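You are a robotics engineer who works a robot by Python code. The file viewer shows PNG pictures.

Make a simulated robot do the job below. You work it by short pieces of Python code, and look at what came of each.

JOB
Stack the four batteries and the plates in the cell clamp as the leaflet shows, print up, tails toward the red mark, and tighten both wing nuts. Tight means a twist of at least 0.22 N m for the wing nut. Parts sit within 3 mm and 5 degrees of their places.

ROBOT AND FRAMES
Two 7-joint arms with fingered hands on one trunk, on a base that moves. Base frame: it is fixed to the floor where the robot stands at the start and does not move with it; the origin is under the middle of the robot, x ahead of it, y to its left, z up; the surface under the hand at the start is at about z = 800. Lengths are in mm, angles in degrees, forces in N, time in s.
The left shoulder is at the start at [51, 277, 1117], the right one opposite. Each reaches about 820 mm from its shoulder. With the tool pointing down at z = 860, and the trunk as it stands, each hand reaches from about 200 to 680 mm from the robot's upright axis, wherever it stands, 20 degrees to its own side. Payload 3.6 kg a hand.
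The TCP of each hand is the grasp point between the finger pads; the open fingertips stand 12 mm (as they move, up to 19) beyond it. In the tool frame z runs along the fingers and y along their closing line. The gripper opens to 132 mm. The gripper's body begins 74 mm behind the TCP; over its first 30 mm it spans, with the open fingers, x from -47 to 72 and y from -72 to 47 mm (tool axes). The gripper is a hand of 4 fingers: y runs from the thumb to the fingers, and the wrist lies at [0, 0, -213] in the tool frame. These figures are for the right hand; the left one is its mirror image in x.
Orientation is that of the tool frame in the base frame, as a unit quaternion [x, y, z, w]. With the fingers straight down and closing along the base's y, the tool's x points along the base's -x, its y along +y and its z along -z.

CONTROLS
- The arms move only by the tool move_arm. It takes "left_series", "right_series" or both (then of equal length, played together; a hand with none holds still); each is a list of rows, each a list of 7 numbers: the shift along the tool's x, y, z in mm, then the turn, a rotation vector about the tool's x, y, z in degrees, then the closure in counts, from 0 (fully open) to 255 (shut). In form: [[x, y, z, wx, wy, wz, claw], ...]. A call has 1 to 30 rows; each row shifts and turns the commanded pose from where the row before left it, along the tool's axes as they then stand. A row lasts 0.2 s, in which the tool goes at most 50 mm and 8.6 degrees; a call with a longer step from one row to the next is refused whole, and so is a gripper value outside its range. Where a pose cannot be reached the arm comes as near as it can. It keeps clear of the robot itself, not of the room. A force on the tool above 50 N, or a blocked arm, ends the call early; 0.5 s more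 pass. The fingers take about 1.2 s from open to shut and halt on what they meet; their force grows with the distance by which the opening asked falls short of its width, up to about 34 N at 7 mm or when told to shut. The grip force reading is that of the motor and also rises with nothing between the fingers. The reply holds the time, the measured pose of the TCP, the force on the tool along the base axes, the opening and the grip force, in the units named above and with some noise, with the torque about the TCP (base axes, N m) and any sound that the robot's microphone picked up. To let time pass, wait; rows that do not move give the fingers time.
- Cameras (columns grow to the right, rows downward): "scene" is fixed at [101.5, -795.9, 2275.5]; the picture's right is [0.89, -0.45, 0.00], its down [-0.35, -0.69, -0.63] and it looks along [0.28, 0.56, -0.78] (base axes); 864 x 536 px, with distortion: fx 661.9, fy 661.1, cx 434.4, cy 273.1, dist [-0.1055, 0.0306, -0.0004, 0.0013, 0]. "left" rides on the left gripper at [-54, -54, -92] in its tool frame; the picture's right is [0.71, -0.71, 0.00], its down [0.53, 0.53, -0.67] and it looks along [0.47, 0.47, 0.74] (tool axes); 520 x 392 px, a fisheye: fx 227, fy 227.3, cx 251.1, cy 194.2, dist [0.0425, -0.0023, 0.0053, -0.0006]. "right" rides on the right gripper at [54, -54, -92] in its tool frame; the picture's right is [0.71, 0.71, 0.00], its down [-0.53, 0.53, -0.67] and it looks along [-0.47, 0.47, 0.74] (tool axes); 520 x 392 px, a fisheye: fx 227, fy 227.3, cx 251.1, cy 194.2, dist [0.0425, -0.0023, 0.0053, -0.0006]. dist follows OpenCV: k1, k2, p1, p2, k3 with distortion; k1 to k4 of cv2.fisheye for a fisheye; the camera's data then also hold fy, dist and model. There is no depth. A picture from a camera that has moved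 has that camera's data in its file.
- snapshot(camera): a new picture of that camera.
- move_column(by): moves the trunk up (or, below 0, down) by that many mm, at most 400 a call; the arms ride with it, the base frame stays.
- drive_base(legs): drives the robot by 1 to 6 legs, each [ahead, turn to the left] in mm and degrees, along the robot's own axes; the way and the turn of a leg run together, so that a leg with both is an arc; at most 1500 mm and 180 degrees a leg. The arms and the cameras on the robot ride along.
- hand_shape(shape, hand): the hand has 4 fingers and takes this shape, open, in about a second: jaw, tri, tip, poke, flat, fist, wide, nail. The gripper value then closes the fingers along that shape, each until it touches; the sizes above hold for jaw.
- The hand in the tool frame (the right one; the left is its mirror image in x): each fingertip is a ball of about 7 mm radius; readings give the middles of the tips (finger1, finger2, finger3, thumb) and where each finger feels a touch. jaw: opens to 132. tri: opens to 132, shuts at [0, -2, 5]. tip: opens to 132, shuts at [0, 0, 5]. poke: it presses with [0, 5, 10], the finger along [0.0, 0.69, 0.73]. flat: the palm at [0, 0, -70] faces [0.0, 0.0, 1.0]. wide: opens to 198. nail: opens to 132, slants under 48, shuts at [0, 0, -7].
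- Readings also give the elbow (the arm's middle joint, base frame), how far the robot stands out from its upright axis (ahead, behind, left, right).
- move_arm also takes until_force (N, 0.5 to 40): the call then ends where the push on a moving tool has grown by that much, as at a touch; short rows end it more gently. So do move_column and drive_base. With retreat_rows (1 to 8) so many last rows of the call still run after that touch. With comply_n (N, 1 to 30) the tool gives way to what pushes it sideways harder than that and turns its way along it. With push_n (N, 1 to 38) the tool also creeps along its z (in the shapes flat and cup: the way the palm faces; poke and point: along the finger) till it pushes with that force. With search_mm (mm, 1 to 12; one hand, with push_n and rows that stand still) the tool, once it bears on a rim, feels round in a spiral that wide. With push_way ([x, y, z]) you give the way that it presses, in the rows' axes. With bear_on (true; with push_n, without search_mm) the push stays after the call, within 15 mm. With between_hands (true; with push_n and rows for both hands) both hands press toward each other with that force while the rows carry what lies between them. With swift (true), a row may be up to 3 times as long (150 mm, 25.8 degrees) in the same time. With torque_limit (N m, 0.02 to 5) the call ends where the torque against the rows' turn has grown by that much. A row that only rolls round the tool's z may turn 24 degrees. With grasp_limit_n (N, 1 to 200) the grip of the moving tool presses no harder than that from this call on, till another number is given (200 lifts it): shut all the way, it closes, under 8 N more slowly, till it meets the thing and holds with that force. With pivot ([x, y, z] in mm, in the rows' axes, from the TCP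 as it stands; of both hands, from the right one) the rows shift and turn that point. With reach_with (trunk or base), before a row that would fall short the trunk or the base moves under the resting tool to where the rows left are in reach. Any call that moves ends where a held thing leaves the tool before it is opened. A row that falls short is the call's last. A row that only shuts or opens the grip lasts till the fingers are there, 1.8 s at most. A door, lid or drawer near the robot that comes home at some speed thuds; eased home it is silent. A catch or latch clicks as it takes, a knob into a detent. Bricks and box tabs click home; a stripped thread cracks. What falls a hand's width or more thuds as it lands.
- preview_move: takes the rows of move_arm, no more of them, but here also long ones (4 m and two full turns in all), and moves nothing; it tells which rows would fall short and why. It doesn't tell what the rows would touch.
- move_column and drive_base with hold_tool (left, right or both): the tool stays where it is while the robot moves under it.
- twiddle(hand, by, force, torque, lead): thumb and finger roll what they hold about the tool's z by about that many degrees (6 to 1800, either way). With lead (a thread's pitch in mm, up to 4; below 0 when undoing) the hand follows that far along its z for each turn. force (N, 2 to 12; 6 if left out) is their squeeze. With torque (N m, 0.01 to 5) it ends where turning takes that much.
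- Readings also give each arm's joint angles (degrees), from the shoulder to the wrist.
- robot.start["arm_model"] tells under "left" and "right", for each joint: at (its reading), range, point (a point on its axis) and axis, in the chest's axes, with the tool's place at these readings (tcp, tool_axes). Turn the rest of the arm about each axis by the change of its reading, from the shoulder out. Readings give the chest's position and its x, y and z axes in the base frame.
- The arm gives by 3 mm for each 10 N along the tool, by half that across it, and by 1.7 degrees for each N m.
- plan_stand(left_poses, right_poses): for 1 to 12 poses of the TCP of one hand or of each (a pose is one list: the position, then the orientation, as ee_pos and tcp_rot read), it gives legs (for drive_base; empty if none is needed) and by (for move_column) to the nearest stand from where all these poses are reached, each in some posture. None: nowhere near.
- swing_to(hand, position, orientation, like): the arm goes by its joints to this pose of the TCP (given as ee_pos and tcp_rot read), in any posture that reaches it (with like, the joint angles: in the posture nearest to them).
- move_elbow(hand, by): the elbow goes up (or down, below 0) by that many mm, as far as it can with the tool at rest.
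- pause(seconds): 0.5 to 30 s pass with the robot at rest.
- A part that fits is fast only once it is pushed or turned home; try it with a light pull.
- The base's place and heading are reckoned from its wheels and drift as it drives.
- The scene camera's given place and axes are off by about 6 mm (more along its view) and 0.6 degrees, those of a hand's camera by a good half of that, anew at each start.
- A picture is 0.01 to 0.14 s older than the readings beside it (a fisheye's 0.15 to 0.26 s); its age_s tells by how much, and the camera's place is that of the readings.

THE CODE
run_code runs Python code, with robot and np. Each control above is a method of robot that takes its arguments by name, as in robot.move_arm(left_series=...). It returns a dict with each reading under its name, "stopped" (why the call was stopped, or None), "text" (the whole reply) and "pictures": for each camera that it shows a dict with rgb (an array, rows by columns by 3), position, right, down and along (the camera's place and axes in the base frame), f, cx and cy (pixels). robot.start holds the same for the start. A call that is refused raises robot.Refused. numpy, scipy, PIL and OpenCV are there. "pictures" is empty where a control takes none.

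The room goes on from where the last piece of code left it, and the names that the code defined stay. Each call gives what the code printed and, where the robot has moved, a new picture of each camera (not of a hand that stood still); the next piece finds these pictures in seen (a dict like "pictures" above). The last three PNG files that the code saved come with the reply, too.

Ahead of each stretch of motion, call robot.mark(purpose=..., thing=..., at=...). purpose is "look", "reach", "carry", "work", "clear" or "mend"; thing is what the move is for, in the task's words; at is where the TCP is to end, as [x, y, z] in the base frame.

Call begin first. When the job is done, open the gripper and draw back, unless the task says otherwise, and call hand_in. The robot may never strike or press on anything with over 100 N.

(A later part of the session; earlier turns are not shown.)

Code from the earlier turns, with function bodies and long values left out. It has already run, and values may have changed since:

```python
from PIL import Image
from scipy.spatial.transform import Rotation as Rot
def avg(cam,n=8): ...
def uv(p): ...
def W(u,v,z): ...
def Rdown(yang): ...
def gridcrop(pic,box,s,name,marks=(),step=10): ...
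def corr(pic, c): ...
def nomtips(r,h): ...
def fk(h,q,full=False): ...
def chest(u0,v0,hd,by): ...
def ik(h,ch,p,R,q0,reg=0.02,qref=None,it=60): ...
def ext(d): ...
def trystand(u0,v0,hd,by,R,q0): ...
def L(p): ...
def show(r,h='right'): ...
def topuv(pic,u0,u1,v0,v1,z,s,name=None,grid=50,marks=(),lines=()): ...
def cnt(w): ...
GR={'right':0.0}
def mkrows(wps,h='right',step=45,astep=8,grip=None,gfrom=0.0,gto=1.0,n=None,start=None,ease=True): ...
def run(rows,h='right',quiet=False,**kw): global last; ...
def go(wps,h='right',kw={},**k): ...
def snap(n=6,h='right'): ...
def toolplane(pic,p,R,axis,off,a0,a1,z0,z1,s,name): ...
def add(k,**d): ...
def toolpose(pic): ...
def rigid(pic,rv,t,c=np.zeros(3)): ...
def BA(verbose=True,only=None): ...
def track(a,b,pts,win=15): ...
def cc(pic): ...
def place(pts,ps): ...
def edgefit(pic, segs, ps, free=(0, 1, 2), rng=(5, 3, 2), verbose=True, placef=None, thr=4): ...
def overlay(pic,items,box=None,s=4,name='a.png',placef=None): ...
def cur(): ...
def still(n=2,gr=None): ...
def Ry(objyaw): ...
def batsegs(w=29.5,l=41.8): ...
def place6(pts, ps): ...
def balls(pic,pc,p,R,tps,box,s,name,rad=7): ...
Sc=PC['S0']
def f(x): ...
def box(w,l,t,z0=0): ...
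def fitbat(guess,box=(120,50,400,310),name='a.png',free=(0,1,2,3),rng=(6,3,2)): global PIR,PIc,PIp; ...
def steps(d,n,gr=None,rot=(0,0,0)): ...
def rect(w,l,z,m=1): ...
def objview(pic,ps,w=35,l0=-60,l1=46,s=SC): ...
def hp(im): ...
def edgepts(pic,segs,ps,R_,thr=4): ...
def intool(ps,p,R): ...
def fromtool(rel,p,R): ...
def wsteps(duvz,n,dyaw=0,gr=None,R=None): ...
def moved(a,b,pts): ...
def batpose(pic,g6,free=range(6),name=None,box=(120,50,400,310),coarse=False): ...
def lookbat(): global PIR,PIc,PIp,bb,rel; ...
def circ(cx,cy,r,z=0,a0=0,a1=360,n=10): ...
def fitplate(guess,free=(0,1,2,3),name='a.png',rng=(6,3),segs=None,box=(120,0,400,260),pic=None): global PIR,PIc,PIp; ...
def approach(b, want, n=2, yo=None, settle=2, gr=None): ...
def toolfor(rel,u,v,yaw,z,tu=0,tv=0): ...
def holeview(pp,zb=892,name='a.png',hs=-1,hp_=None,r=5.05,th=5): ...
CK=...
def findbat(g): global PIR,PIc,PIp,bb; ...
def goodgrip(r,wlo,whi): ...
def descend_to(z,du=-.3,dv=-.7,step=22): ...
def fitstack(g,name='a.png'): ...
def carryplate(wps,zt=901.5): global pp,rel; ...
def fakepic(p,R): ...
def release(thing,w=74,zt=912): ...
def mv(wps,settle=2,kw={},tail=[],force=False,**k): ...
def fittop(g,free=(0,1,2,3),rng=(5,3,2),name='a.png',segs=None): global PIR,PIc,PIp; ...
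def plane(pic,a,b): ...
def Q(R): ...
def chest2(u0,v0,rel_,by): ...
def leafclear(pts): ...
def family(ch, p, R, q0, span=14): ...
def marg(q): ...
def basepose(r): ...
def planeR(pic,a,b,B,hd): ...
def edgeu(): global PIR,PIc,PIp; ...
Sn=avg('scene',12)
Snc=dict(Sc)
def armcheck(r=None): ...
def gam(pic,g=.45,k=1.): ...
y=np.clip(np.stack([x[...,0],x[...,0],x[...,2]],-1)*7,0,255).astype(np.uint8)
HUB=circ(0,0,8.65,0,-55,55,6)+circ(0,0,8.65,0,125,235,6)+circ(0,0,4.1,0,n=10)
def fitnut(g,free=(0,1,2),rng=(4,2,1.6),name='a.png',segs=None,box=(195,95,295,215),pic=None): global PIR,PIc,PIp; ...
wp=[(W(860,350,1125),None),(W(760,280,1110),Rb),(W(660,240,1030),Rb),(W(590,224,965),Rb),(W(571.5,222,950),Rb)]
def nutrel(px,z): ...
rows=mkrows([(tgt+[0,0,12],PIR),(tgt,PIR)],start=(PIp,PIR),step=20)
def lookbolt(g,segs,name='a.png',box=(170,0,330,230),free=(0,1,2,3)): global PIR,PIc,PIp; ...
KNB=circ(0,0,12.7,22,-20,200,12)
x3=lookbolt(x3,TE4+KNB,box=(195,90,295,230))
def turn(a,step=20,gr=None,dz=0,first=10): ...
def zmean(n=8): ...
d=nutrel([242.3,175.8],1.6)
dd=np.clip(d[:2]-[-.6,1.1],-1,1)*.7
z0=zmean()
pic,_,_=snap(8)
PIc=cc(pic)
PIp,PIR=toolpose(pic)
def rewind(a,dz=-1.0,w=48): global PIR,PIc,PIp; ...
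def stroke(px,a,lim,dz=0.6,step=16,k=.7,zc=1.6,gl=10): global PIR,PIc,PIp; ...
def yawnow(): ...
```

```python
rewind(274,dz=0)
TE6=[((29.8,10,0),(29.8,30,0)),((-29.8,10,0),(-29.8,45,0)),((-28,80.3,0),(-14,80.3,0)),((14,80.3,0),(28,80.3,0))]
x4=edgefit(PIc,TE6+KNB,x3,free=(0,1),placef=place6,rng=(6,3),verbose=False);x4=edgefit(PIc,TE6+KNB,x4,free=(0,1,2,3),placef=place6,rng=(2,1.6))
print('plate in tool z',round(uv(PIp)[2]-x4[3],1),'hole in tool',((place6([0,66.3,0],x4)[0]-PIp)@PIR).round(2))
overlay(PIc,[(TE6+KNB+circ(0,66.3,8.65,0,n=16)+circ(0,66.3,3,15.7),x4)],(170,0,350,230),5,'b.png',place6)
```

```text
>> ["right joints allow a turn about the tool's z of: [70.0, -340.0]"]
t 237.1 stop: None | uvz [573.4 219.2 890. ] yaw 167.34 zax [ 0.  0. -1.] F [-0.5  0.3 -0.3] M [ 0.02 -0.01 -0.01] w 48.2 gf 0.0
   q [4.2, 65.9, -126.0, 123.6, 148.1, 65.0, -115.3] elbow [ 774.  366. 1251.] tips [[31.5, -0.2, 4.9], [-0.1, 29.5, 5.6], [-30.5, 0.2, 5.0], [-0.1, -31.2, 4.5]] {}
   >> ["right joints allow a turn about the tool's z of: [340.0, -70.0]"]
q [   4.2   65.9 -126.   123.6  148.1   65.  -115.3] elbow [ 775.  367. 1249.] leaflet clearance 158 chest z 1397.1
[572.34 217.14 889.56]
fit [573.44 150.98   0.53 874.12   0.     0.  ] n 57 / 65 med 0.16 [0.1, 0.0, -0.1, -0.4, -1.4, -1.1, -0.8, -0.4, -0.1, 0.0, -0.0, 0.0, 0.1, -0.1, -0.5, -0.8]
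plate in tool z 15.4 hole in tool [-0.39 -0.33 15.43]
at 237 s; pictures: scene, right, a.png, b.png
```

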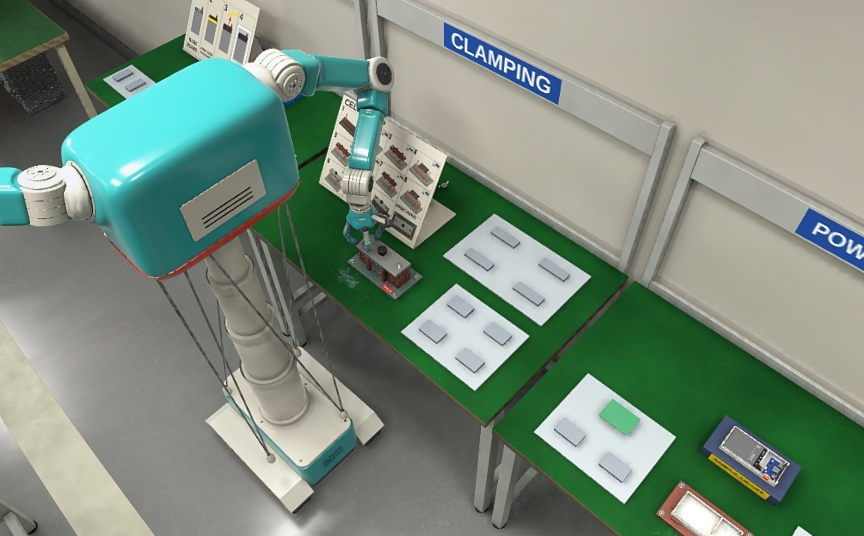

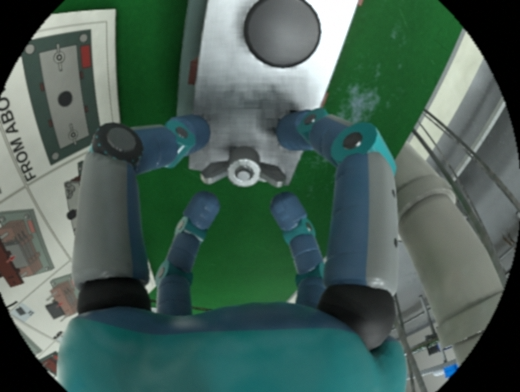

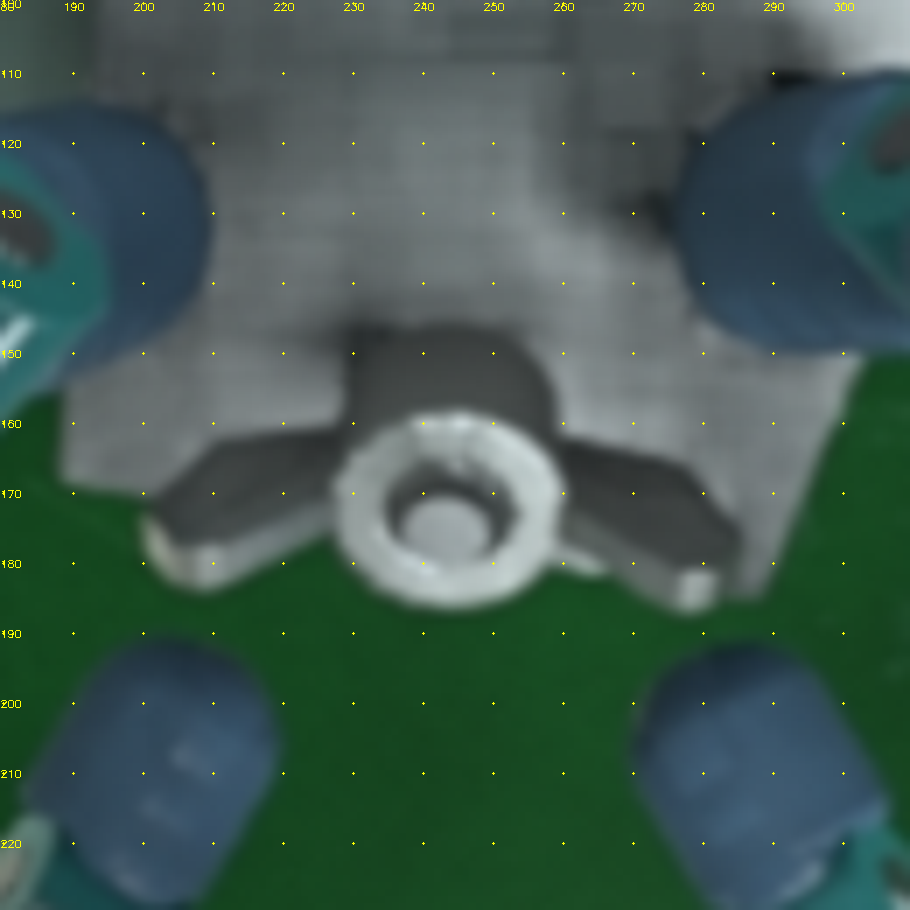

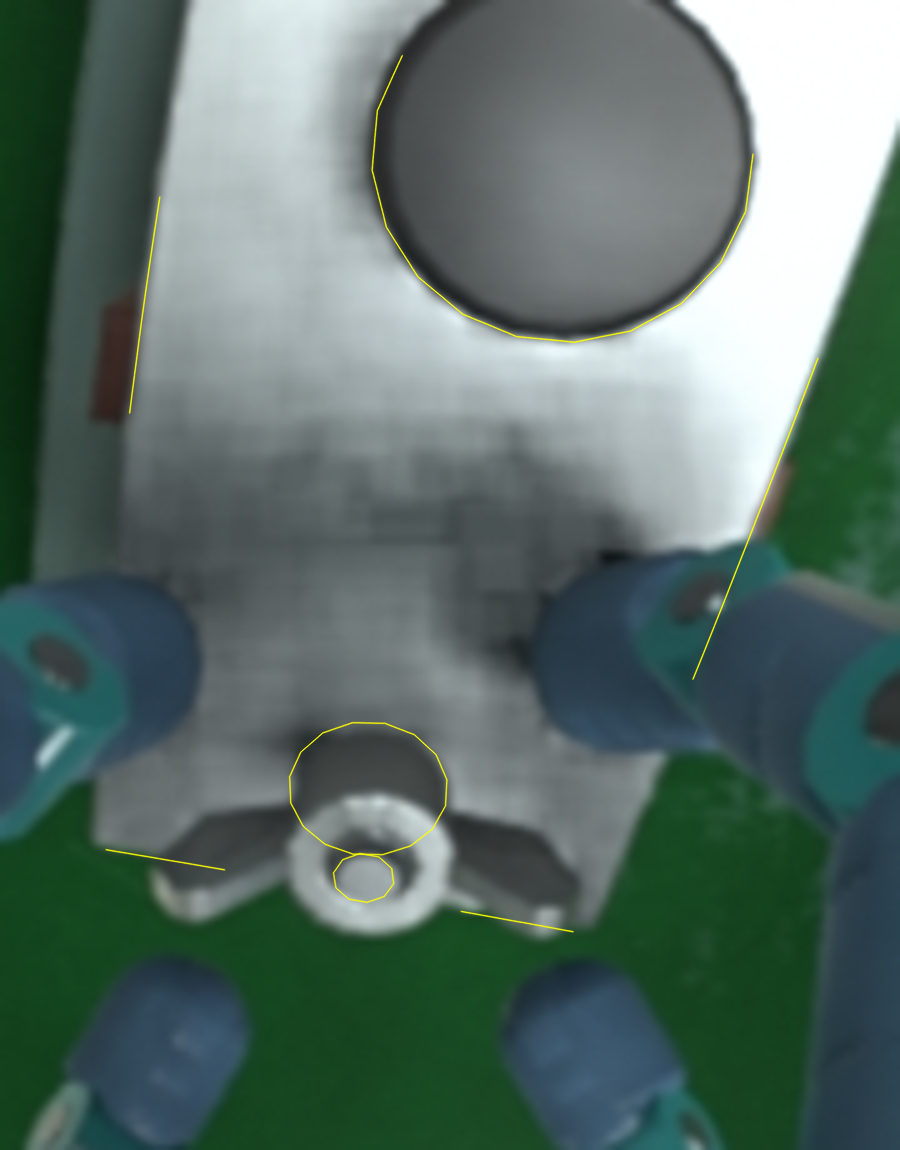

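```python
r=stroke([243.8,172.3],260,0.10,dz=0.3,step=11,zc=1.5,k=.8)
```

```text
offset [ 1.03 -1.15]
t 239.4 stop: None | uvz [571.2 216.4 890.9] yaw 167.25 zax [-0.003  0.001 -1.   ] F [-0.7  0.7  0.1] M [ 0.01 -0.01  0.04] w 14.3 gf 10.4
   q [3.9, 65.7, -126.0, 123.5, 147.9, 65.2, -115.1] elbow [ 775.  365. 1248.] tips [[13.8, 0.3, 5.6], [-0.7, 11.4, 5.4], [-12.4, -0.2, 4.9], [0.0, -14.4, 5.4]] {'right_touch': [[9.3, -0.2, 5.4], [0.2, 7.5, 4.7], [-6.9, -1.1, 5.1], [1.5, -9.9, 4.7]]}
   >> ["right joints allow a turn about the tool's z of: [340.0, -70.0]"]
t 245.5 stop: None | uvz [569.3 213.2 889.2] yaw 267.48 zax [-0.003 -0.003 -1.   ] F [-2.1 -2.7 -0.9] M [-0.03  0.    0.02] w 15.1 gf 9.6
   q [-45.3, 68.6, -63.7, 123.3, 156.7, 47.0, 105.9] elbow [ 764.  209. 1318.] tips [[13.2, 0.2, 5.3], [-0.7, 11.4, 5.4], [-11.1, 0.4, 3.2], [0.0, -14.4, 5.4]] {'right_touch': [[9.0, -1.1, 5.0], [0.3, 6.5, 4.2], [-7.5, -2.2, 4.3], [1.0, -9.8, 5.3]]}
   >> ["right joints allow a turn about the tool's z of: [80.0, -330.0]"]
[571.97 217.7  888.85] [571.42 214.21 889.47] turned 259.9
q [-45.3  68.6 -63.7 123.3 156.7  47.  105.9] elbow [ 766.  207. 1319.] leaflet clearance 199 chest z 1398.1
at 245 s; pictures: scene, right, a.png
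```

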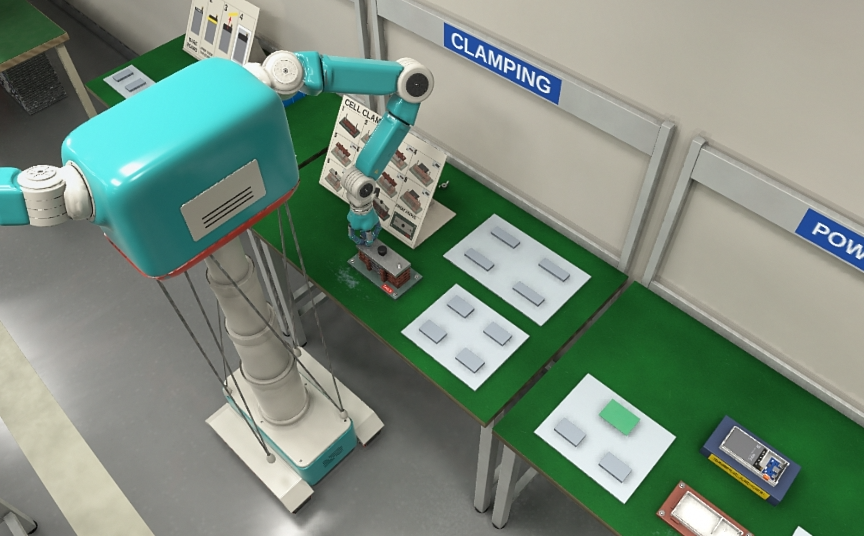

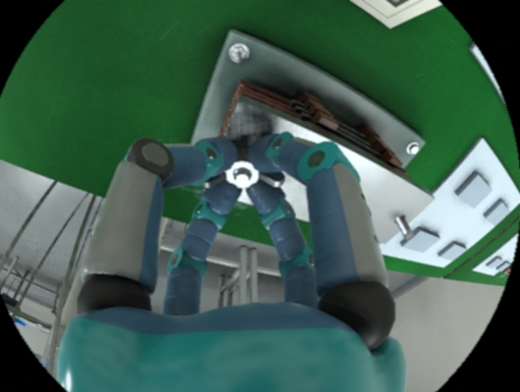

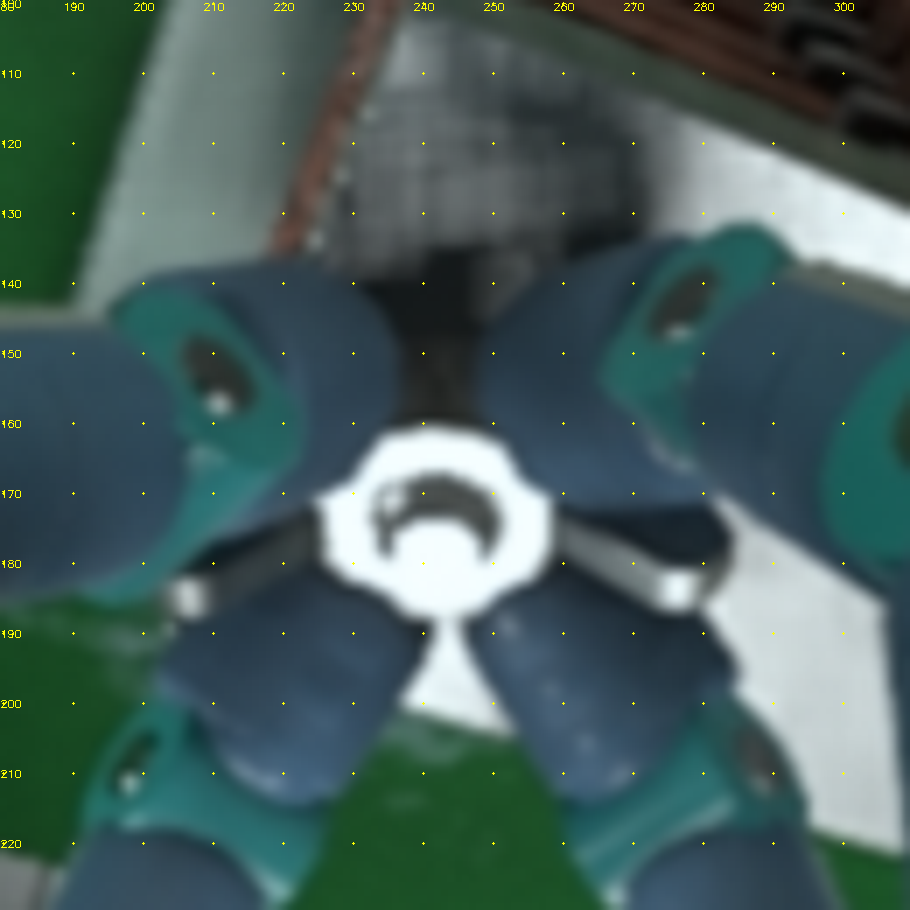

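```python
pic,_,_=snap(12);PIc=cc(pic);PIp,PIR=toolpose(pic)
print([np.round(c,1).tolist() for c in CK])
g=np.array([571.8,149.5,.3,822.7,0,0])
cb=edgefit(PIc,CK,g,free=(0,1,2),placef=place6,rng=(6,3,2))
TP=rect(29.8,80.3,0)+circ(0,-66.3,4.9)+circ(0,-66.3,3,15.7)
overlay(PIc,[(CK,cb),(TP,np.r_[cb[:3],874.6,0,0])],(170,10,470,280),4,'a.png',place6)
```

```text
[[[55.2, -75.0, -12.0], [55.2, 70.0, -12.0]], [[-50.0, -100.3, -12.0], [45.0, -100.3, -12.0]], [[-55.2, -98.0, -12.0], [-55.2, 98.0, -12.0]], [[-53.0, 100.3, -12.0], [0.0, 100.3, -12.0]]]
fit [571.54 147.93   0.07 822.7    0.     0.  ] n 125 / 243 med 0.21 [-0.0, -0.7, 0.7, 0.1]
at 245 s; pictures: a.png
```

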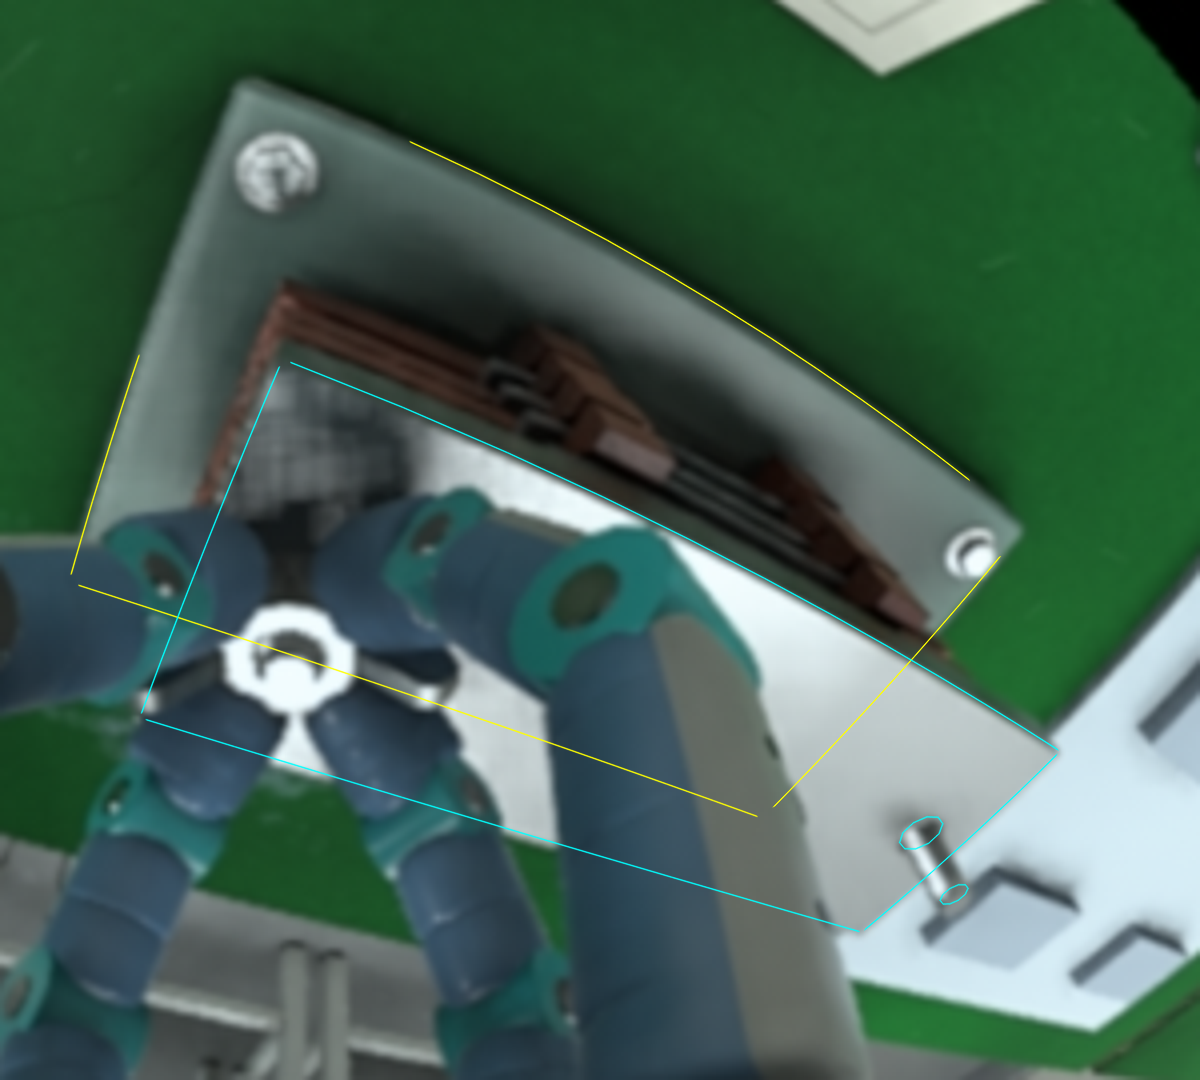

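```python
y0=yawnow()
r=run(turn(65,8)+still(3),torque_limit=0.08);print('turned',round((y0-yawnow())%360,1));armcheck()
pic,_,_=snap(8);PIc=cc(pic);PIp,PIR=toolpose(pic)
gridcrop(PIc,(180,100,310,230),7,'a.png')
```

```text
t 248.6 stop: None | uvz [572.2 216.5 890.4] yaw 202.43 zax [-0.007  0.002 -1.   ] F [-3.3  0.8  0.3] M [-0.02  0.05  0.02] w 14.6 gf 10.1
   q [-55.5, 64.1, -50.2, 123.1, 161.3, 43.4, 159.0] elbow [ 746.  168. 1332.] tips [[13.2, 0.2, 5.3], [-0.7, 11.4, 5.4], [-10.4, 0.4, 5.1], [0.0, -14.4, 5.4]] {'right_touch': [[9.1, -0.9, 4.8], [1.1, 7.4, 5.5], [-6.8, -1.1, 5.2], [1.4, -9.6, 4.9]]}
   >> ["right joints allow a turn about the tool's z of: [20.0, -360.0]"]
turned 64.9
q [-55.5  64.1 -50.2 123.1 161.3  43.4 159. ] elbow [ 747.  170. 1331.] leaflet clearance 210 chest z 1397.9
at 249 s; pictures: scene, right, a.png
```

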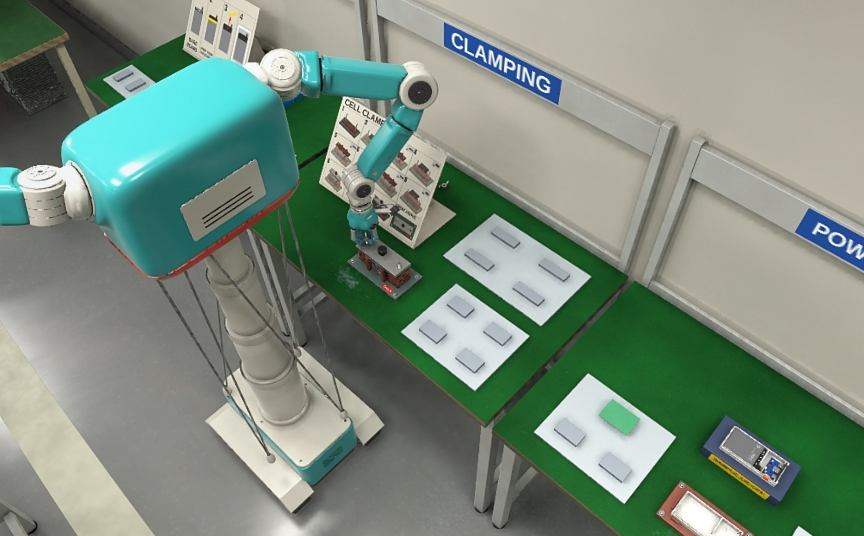

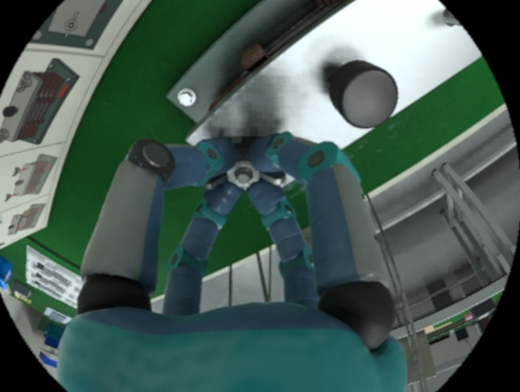

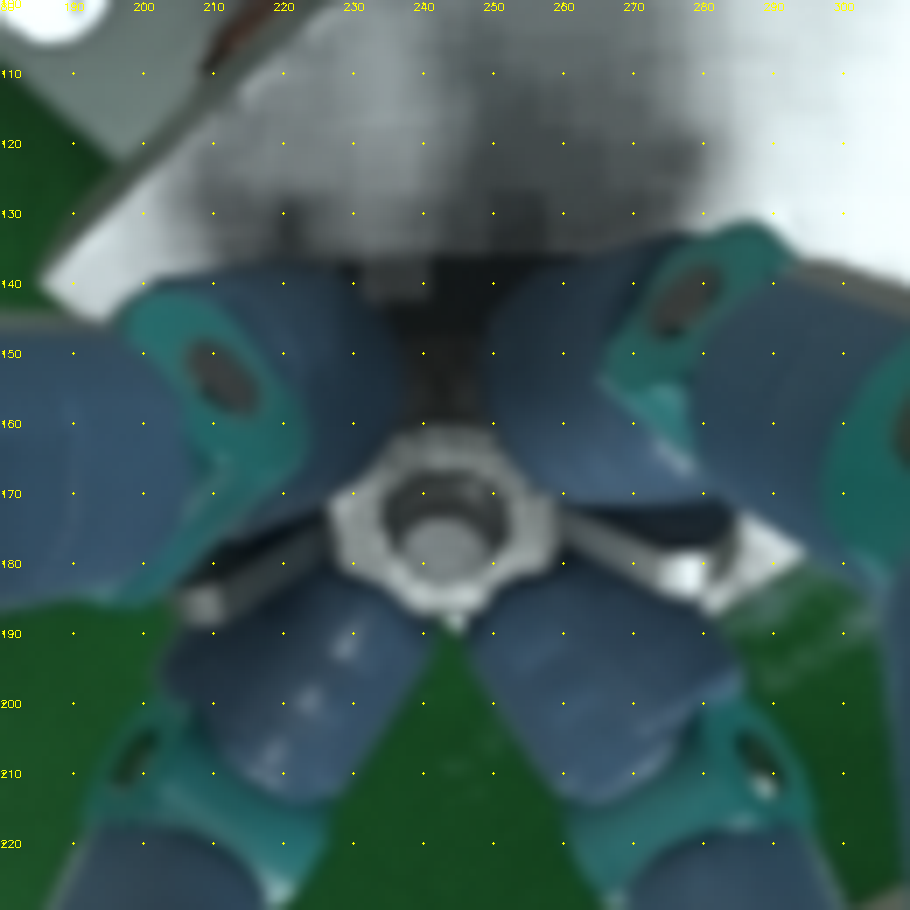

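```python
robot.mark(purpose='clear',thing='far wing nut',at=L(W(572,217,945)))
gg=cnt(46)
r=run(still(1,gg),quiet=True);assert r['right_grip_width']>40
r=run(turn(-170,23,gr=gg,dz=-55));print(yawnow())
robot.mark(purpose='reach',thing='near wing nut',at=L(W(930,247,815)))
y=yawnow();yl=[y+(154.4+360-y)%360*k for k in (.25,.5,.75,.95,1)];print(yl)
wp=[(W(650,222,1020),Rdown(yl[0])),(W(760,230,1112),Rdown(yl[1])),(W(870,240,1118),Rdown(yl[2])),(W(926,243,1040),Rdown(yl[3])),(W(929,243,905),Rdown(yl[4]))]
rows=mkrows(wp+[(W(930,247,813),None)],start=cur(),step=45,astep=8.2);print(len(rows),robot.preview_move(right_series=rows)['text'][:400])
Sn=avg('scene',8);Snc=dict(Sc);Snc['rgb']=Sn['rgb'];gridcrop(Snc,(420,160,470,210),16,'a.png')
```

```text
>> ["right joints allow a turn about the tool's z of: [20.0, -360.0]"]
Traceback (most recent call last):
  File "code153", line 4, in <module>
    r=run(turn(-170,23,gr=gg,dz=-55));print(yawnow())
  File "code16", line 30, in run
    r=robot.move_arm(**{h+'_series':rows},**kw);last=r;GR[h]=rows[-1][6]
Refused: row 1 steps farther than a row can; nothing moved
at 250 s; pictures: scene, right
```

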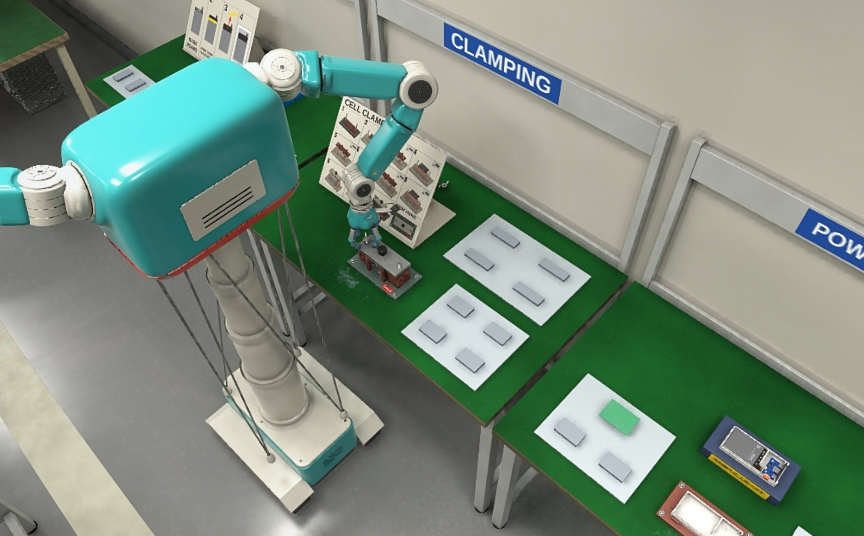

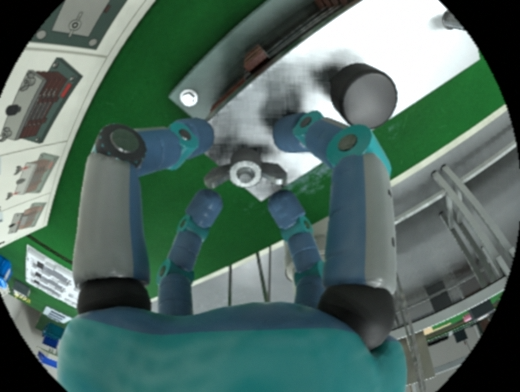

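```python
pic,_,_=snap(8);PIc=cc(pic);PIp,PIR=toolpose(pic)
x5=edgefit(PIc,[((29.8,-50,0),(29.8,77,0)),((10,80.3,0),(28,80.3,0)),((-29.8,-70,0),(-29.8,-10,0))]+circ(0,0,12.7,22,120,300,10),x4,free=(0,1,2,3),placef=place6,rng=(5,3,2))
overlay(PIc,[(circ(0,66.3,8.65,0,n=16)+circ(0,66.3,3,15.7)+rect(29.8,80.3,0),x5)],(180,100,310,230),7,'b.png',place6)
robot.mark(purpose='reach',thing='near wing nut',at=L(W(930,247,815)))
y=yawnow();Y1=334.4;yl=[y+(Y1-y)*k for k in (.05,.25,.5,.75,.95,1)]
wp=[(W(575,217,935),Rdown(yl[0])),(W(650,222,1025),Rdown(yl[1])),(W(760,230,1112),Rdown(yl[2])),(W(870,240,1118),Rdown(yl[3])),(W(926,248,1040),Rdown(yl[4])),(W(929,252,905),Rdown(yl[5]))]
rows=mkrows(wp+[(W(930,247,813),None)],start=cur(),step=45,astep=8.2);t=robot.preview_move(right_series=rows)['text'];print(len(rows),t[:400])
Sn=avg('scene',8);Snc=dict(Sc);Snc['rgb']=Sn['rgb'];gridcrop(Snc,(420,160,470,210),16,'c.png')
if t.startswith('every'):
    mv(wp[:5]+[(W(929,252,960),Rdown(Y1))],step=45,astep=8.2,settle=3);armcheck()
    pic,_,_=snap(8);PIc=cc(pic);PIp,PIR=toolpose(pic);N1a=PIc
    Image.fromarray(topuv(PIc,860,1040,120,330,812,4.5)).save('a.png')
```

```text
fit [571.88 149.35   1.91 874.83   0.     0.  ] n 45 / 122 med 0.34 [0.1, 0.0, -0.3, 0.7, 0.4, None, None, None, -0.3, -0.1, None, 0.3, 1.5]
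22 right hand would fall short: row 6, 9, 15, 16, 17, 18, 19, 20, 21, 22 (row 6: joint 1, 7 at its end (1 is at the shoulder); short by 14.0 mm and 3.0 degrees; another posture of the arm reaches the last pose; with reach_with the robot looks for a place from which the rows are in reach)
right fingertips at the last pose, as now bent (base frame): [[809.0, 568.0, 807.0], [823.0, 528.0, 808.0], [784.0
at 250 s; pictures: scene, b.png, c.png
```

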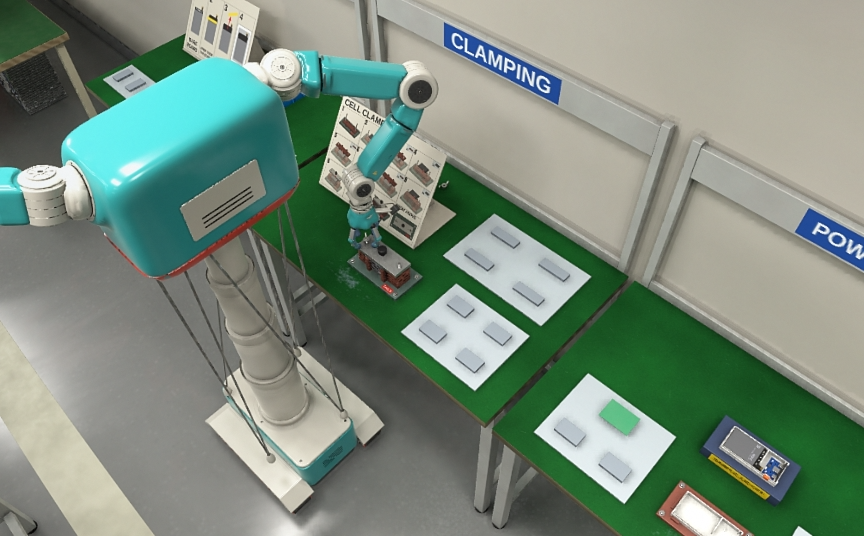

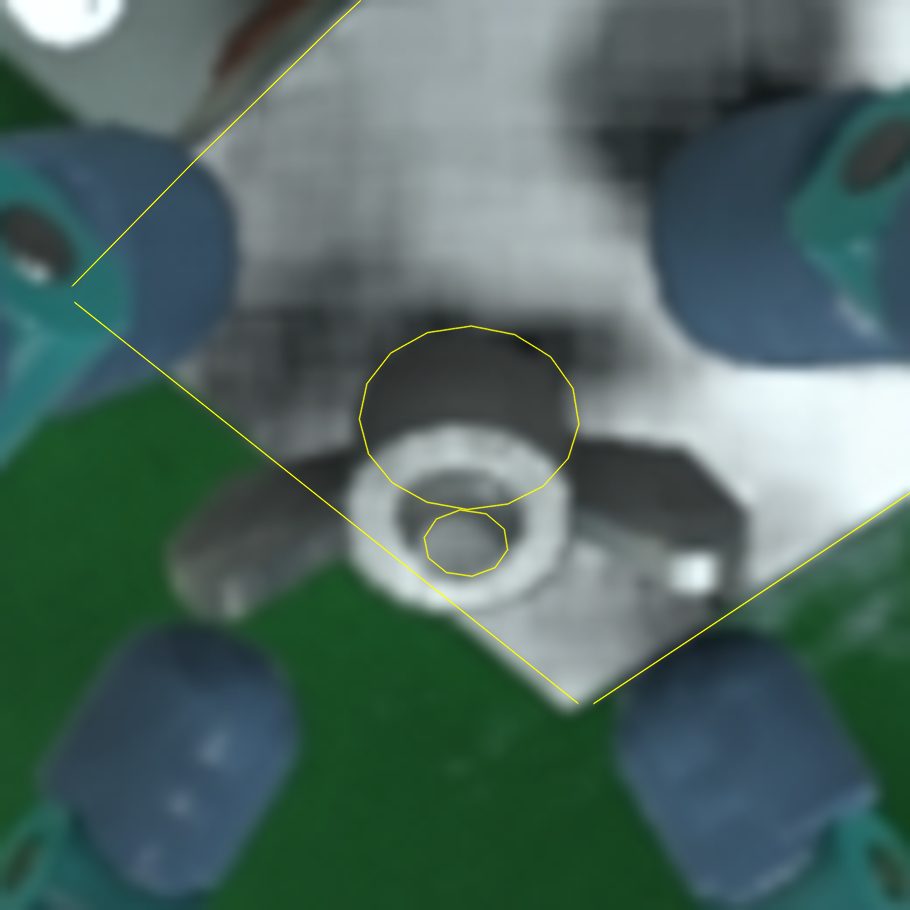

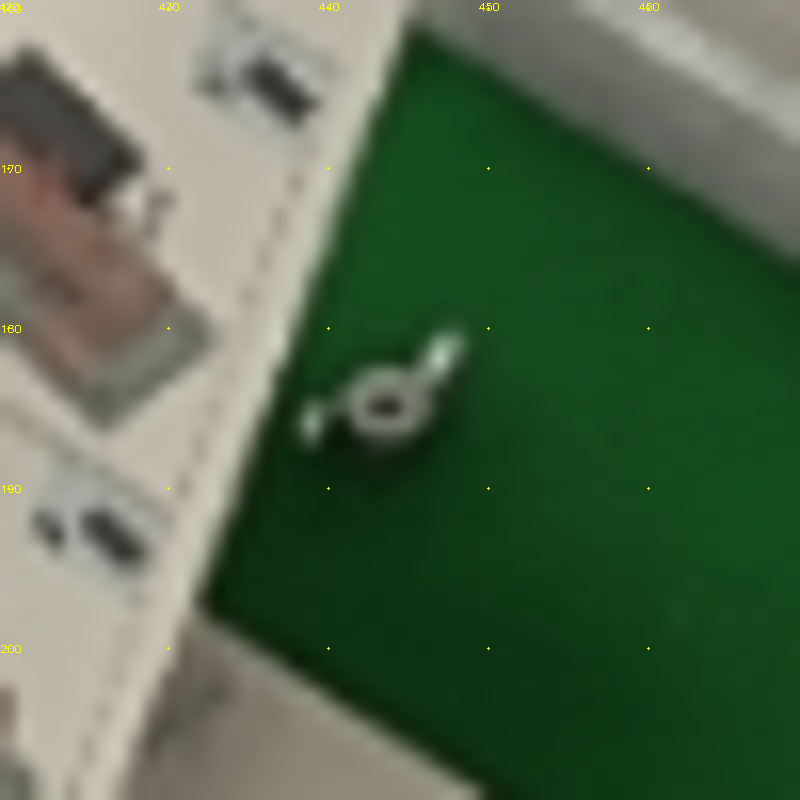

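```python
c0=cur();y=yawnow()
def plan(Rr,Yend=514.4):
    pre=steps([0,0,-18],1)+turn(-Rr,23)
    p1=c0[0]+c0[1]@np.array([0,0,-18]);R1_=c0[1]@Rot.from_euler('z',-Rr,degrees=True).as_matrix()
    yl=[y+Rr+(Yend-y-Rr)*k for k in (.12,.33,.58,.8,1,1)]
    wp=[(W(580,217,950),Rdown(yl[0])),(W(655,222,1028),Rdown(yl[1])),(W(760,230,1112),Rdown(yl[2])),(W(870,238,1118),Rdown(yl[3])),(W(926,240,1040),Rdown(yl[4])),(W(929,240,940),Rdown(yl[5]))]
    return pre,wp,(p1,R1_)
for Rr in (160,200,240,312):
    pre,wp,st=plan(Rr)
    rows=[[0,0,-18,0,0,0,GR['right']]]+[[0,0,0,0,0,-Rr/4,GR['right']]]*4+mkrows(wp+[(W(930,247,813),None)],start=st,step=49,astep=8.4)
    print(Rr,len(rows),robot.preview_move(right_series=rows)['text'][:260])
```

```text
160 30 every row is in reach
right fingertips at the last pose, as now bent (base frame): [[783.0, 514.0, 808.0], [769.0, 554.0, 809.0], [809.0, 567.0, 809.0], [823.0, 527.0, 809.0]]
200 25 every row is in reach
right fingertips at the last pose, as now bent (base frame): [[783.0, 514.0, 808.0], [769.0, 554.0, 808.0], [809.0, 567.0, 809.0], [823.0, 528.0, 809.0]]
240 23 every row is in reach
right fingertips at the last pose, as now bent (base frame): [[783.0, 514.0, 807.0], [770.0, 554.0, 808.0], [809.0, 567.0, 808.0], [824.0, 528.0, 808.0]]
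312 23 every row is in reach
right fingertips at the last pose, as now bent (base frame): [[783.0, 514.0, 807.0], [769.0, 554.0, 808.0], [809.0, 567.0, 808.0], [823.0, 528.0, 808.0]]
at 250 s; pictures: scene
```

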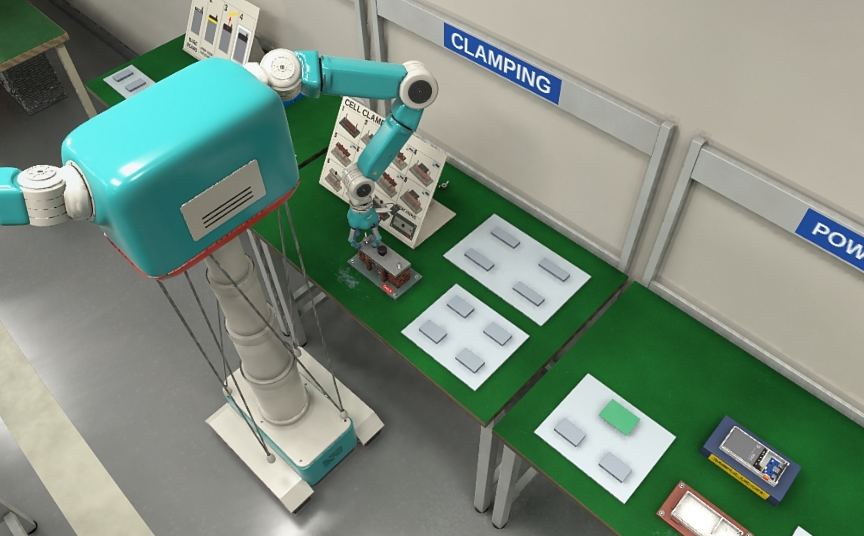

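```python
pre,wp,st=plan(200)
rows=pre+mkrows(wp,start=st,step=46,astep=8.3);print(len(rows))
if len(rows)<=28: run(rows+still(2))
else: run(pre); mv(wp,step=46,astep=8.3,settle=3)
armcheck()
pic,_,_=snap(8);PIc=cc(pic);PIp,PIR=toolpose(pic);N1a=PIc
Image.fromarray(topuv(PIc,860,1040,150,360,812,4.5)).save('a.png')
```

```text
28
t 256.0 stop: None | uvz [929.5 238.7 942.6] yaw 154.11 zax [ 0.003 -0.003 -1.   ] F [ 0.8 -0.3  0.1] M [-0.   -0.01 -0.03] w 46.9 gf 0.0
   q [-12.3, 95.3, -98.8, 76.6, 48.2, 27.7, -3.0] elbow [ 813.  338. 1401.] tips [[30.1, 0.3, 5.9], [-0.7, 30.6, 4.6], [-29.9, -0.1, 5.3], [-0.4, -29.3, 4.9]] {}
   >> ["right joints allow a turn about the tool's z of: [180.0, -230.0]"]
q [-12.3  95.3 -98.8  76.6  48.2  27.7  -3. ] elbow [ 812.  338. 1403.] leaflet clearance 113 chest z 1397.4
at 256 s; pictures: scene, right, a.png
```

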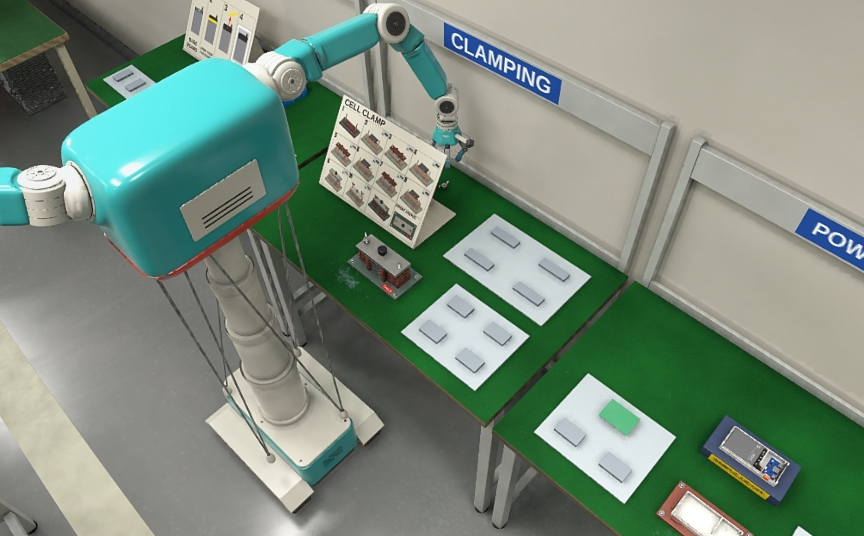

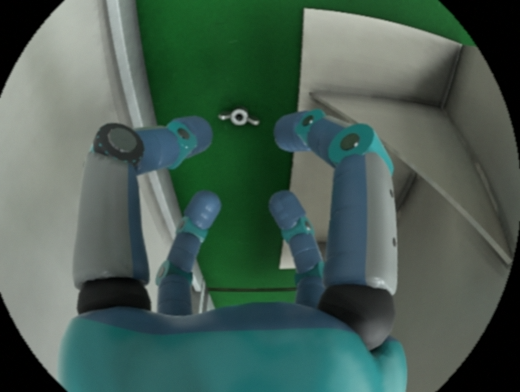

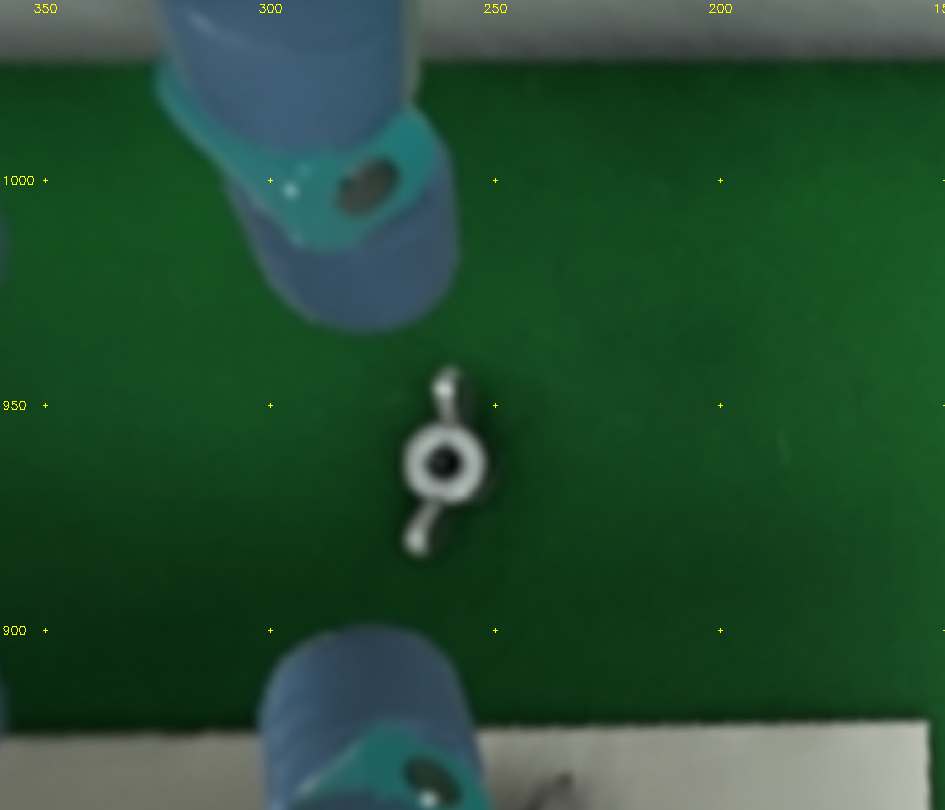

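```python
robot.mark(purpose='reach',thing='near wing nut',at=L(W(937,261,814)))
mv([(W(936,256,885),Rdown(145)),(W(937,259.5,850),Rdown(143.2))],step=38,settle=3);armcheck()
WNG2=[((s*2.05,10,z1),(s*2.05,15,z2)) for s,z1,z2 in ((1,1.5,6.5),)]+[((s*2.05,-10,z1),(s*2.05,-15,z2)) for s,z1,z2 in ((1,1.5,6.5),)]
nt=fitnut(np.array([937,260.5,78.8,813.5,0,0]),rng=(5,3,2),segs=HUB,free=(0,1),box=(195,85,295,185))
gridcrop(gam(PIc,.7),(195,85,295,185),8,'b.png')
```

```text
t 257.5 stop: None | uvz [935.6 259.8 849.6] yaw 143.08 zax [ 0.005  0.007 -1.   ] F [ 0.6  0.4 -0.3] M [-0.02  0.01 -0.02] w 46.9 gf 0.1
   q [-6.8, 77.6, -102.9, 55.0, 43.5, 28.7, 18.5] elbow [ 796.  335. 1310.] tips [[30.1, 0.3, 5.9], [-0.7, 30.6, 4.6], [-29.9, -0.1, 5.3], [-0.4, -29.3, 4.9]] {}
   >> ["right joints allow a turn about the tool's z of: [160.0, -240.0]"]
   cam-derived [935.  259.  847.9] 143.11
q [  -6.8   77.6 -102.9   55.    43.5   28.7   18.5] elbow [ 798.  336. 1306.] leaflet clearance 103 chest z 1397.4
fit [935.13 260.3   78.8  813.5    0.     0.  ] n 44 / 44 med 0.1 [-0.1, -0.2, 0.1, 0.1, -0.1, -0.1, 0.0, 0.1, -0.1, -0.1, 0.1, 0.1, -0.2, 0.0, 0.0, 0.0, -0.0, -0.1, 0.0, 0.1, 0.0, 0.1]
in tool [-0.57  0.88 34.37] tcp [935.  259.  847.9] rel yaw -135.1
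at 258 s; pictures: scene, right, a.png, b.png
```

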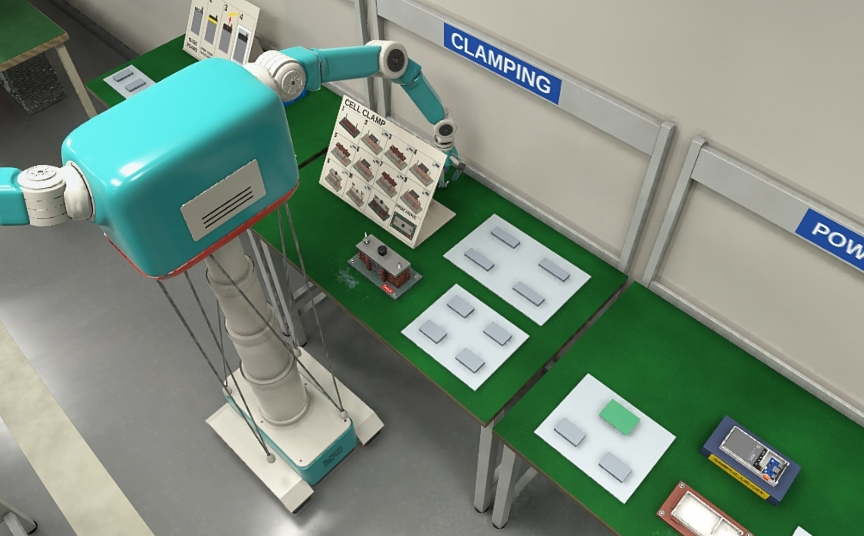

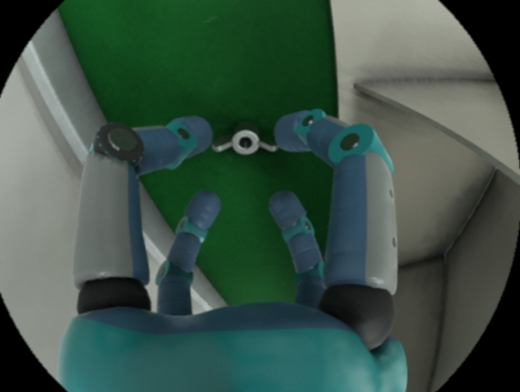

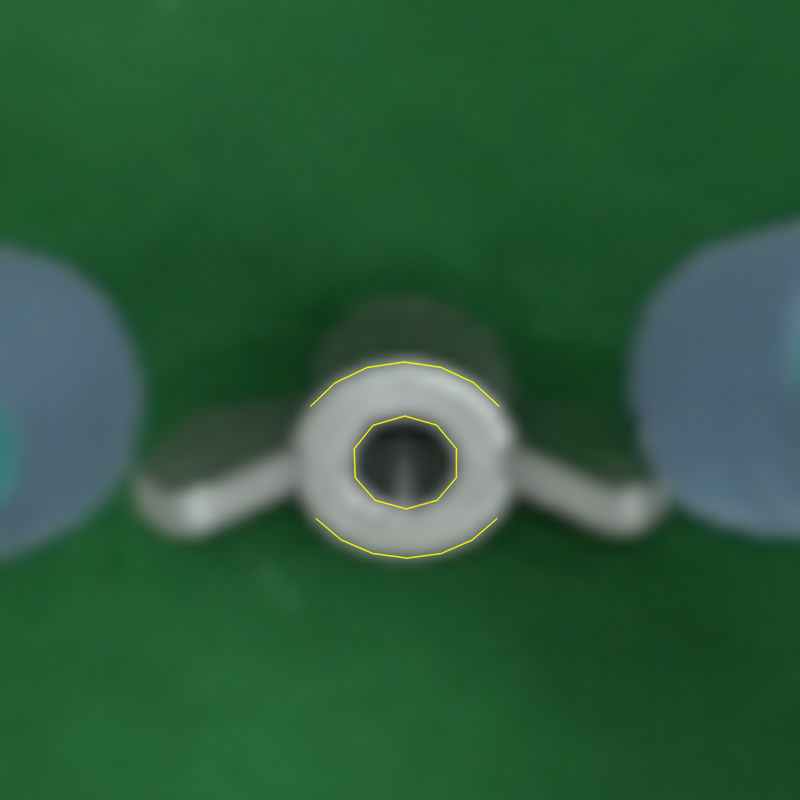

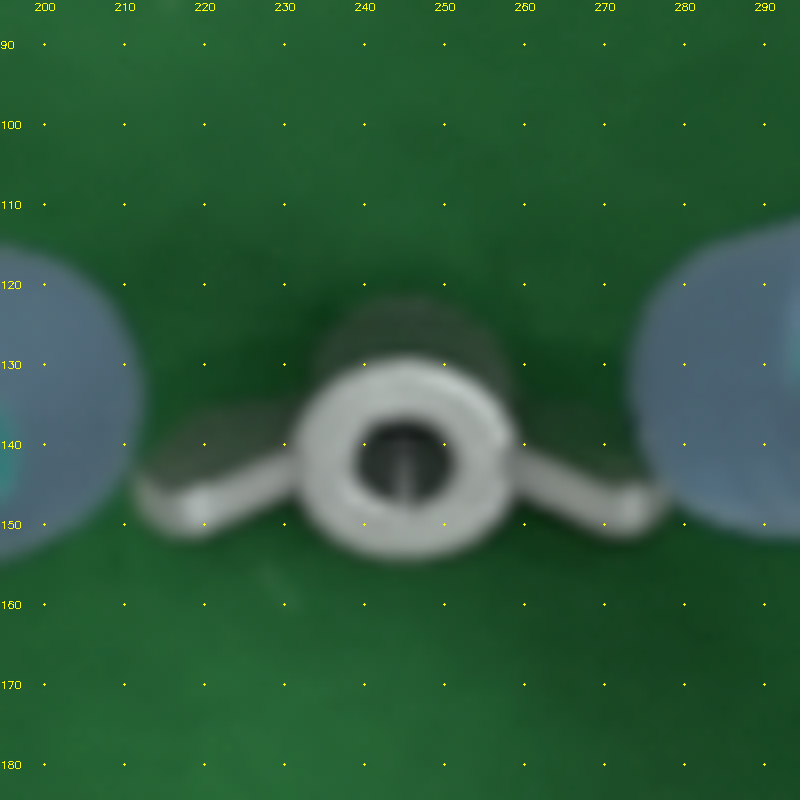

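```python
tgt=place6([0,0,0],nt)[0]-PIR@np.array([-.4,.9,1.5])
rows=mkrows([(tgt+[0,0,10],PIR),(tgt,PIR)],start=(PIp,PIR),step=16);r=run(rows+still(3));armcheck()
nt=fitnut(nt,segs=HUB,free=(0,1,3),box=(195,115,295,215))
```

```text
t 259.0 stop: None | uvz [937.6 261.2 816.2] yaw 143.08 zax [ 0.003  0.006 -1.   ] F [ 0.1  0.2 -0.3] M [-0.01  0.03 -0.06] w 46.9 gf 0.0
   q [-6.5, 69.1, -104.9, 42.6, 41.4, 31.8, 24.2] elbow [ 781.  332. 1264.] tips [[30.1, 0.3, 5.9], [-0.7, 30.6, 4.6], [-29.9, -0.1, 5.3], [-0.4, -29.3, 4.9]] {}
   >> ["right joints allow a turn about the tool's z of: [150.0, -230.0]"]
q [  -6.5   69.1 -104.9   42.6   41.4   31.8   24.2] elbow [ 781.  332. 1264.] leaflet clearance 86 chest z 1397.4
fit [936.88 259.6   78.8  813.5    0.     0.  ] n 44 / 44 med 0.1 [-0.2, -0.0, 0.0, 0.0, 0.1, 0.1, 0.2, 0.1, 0.0, 0.1, 0.0, 0.1, -0.2, -0.1, -0.3, -0.1, -0.2, -0.1, -0.2, -0.3, 0.0, 0.3]
in tool [0.7  0.1  1.61] tcp [937.5 259.9 815.1] rel yaw -135.0
at 259 s; pictures: scene, right, a.png
```

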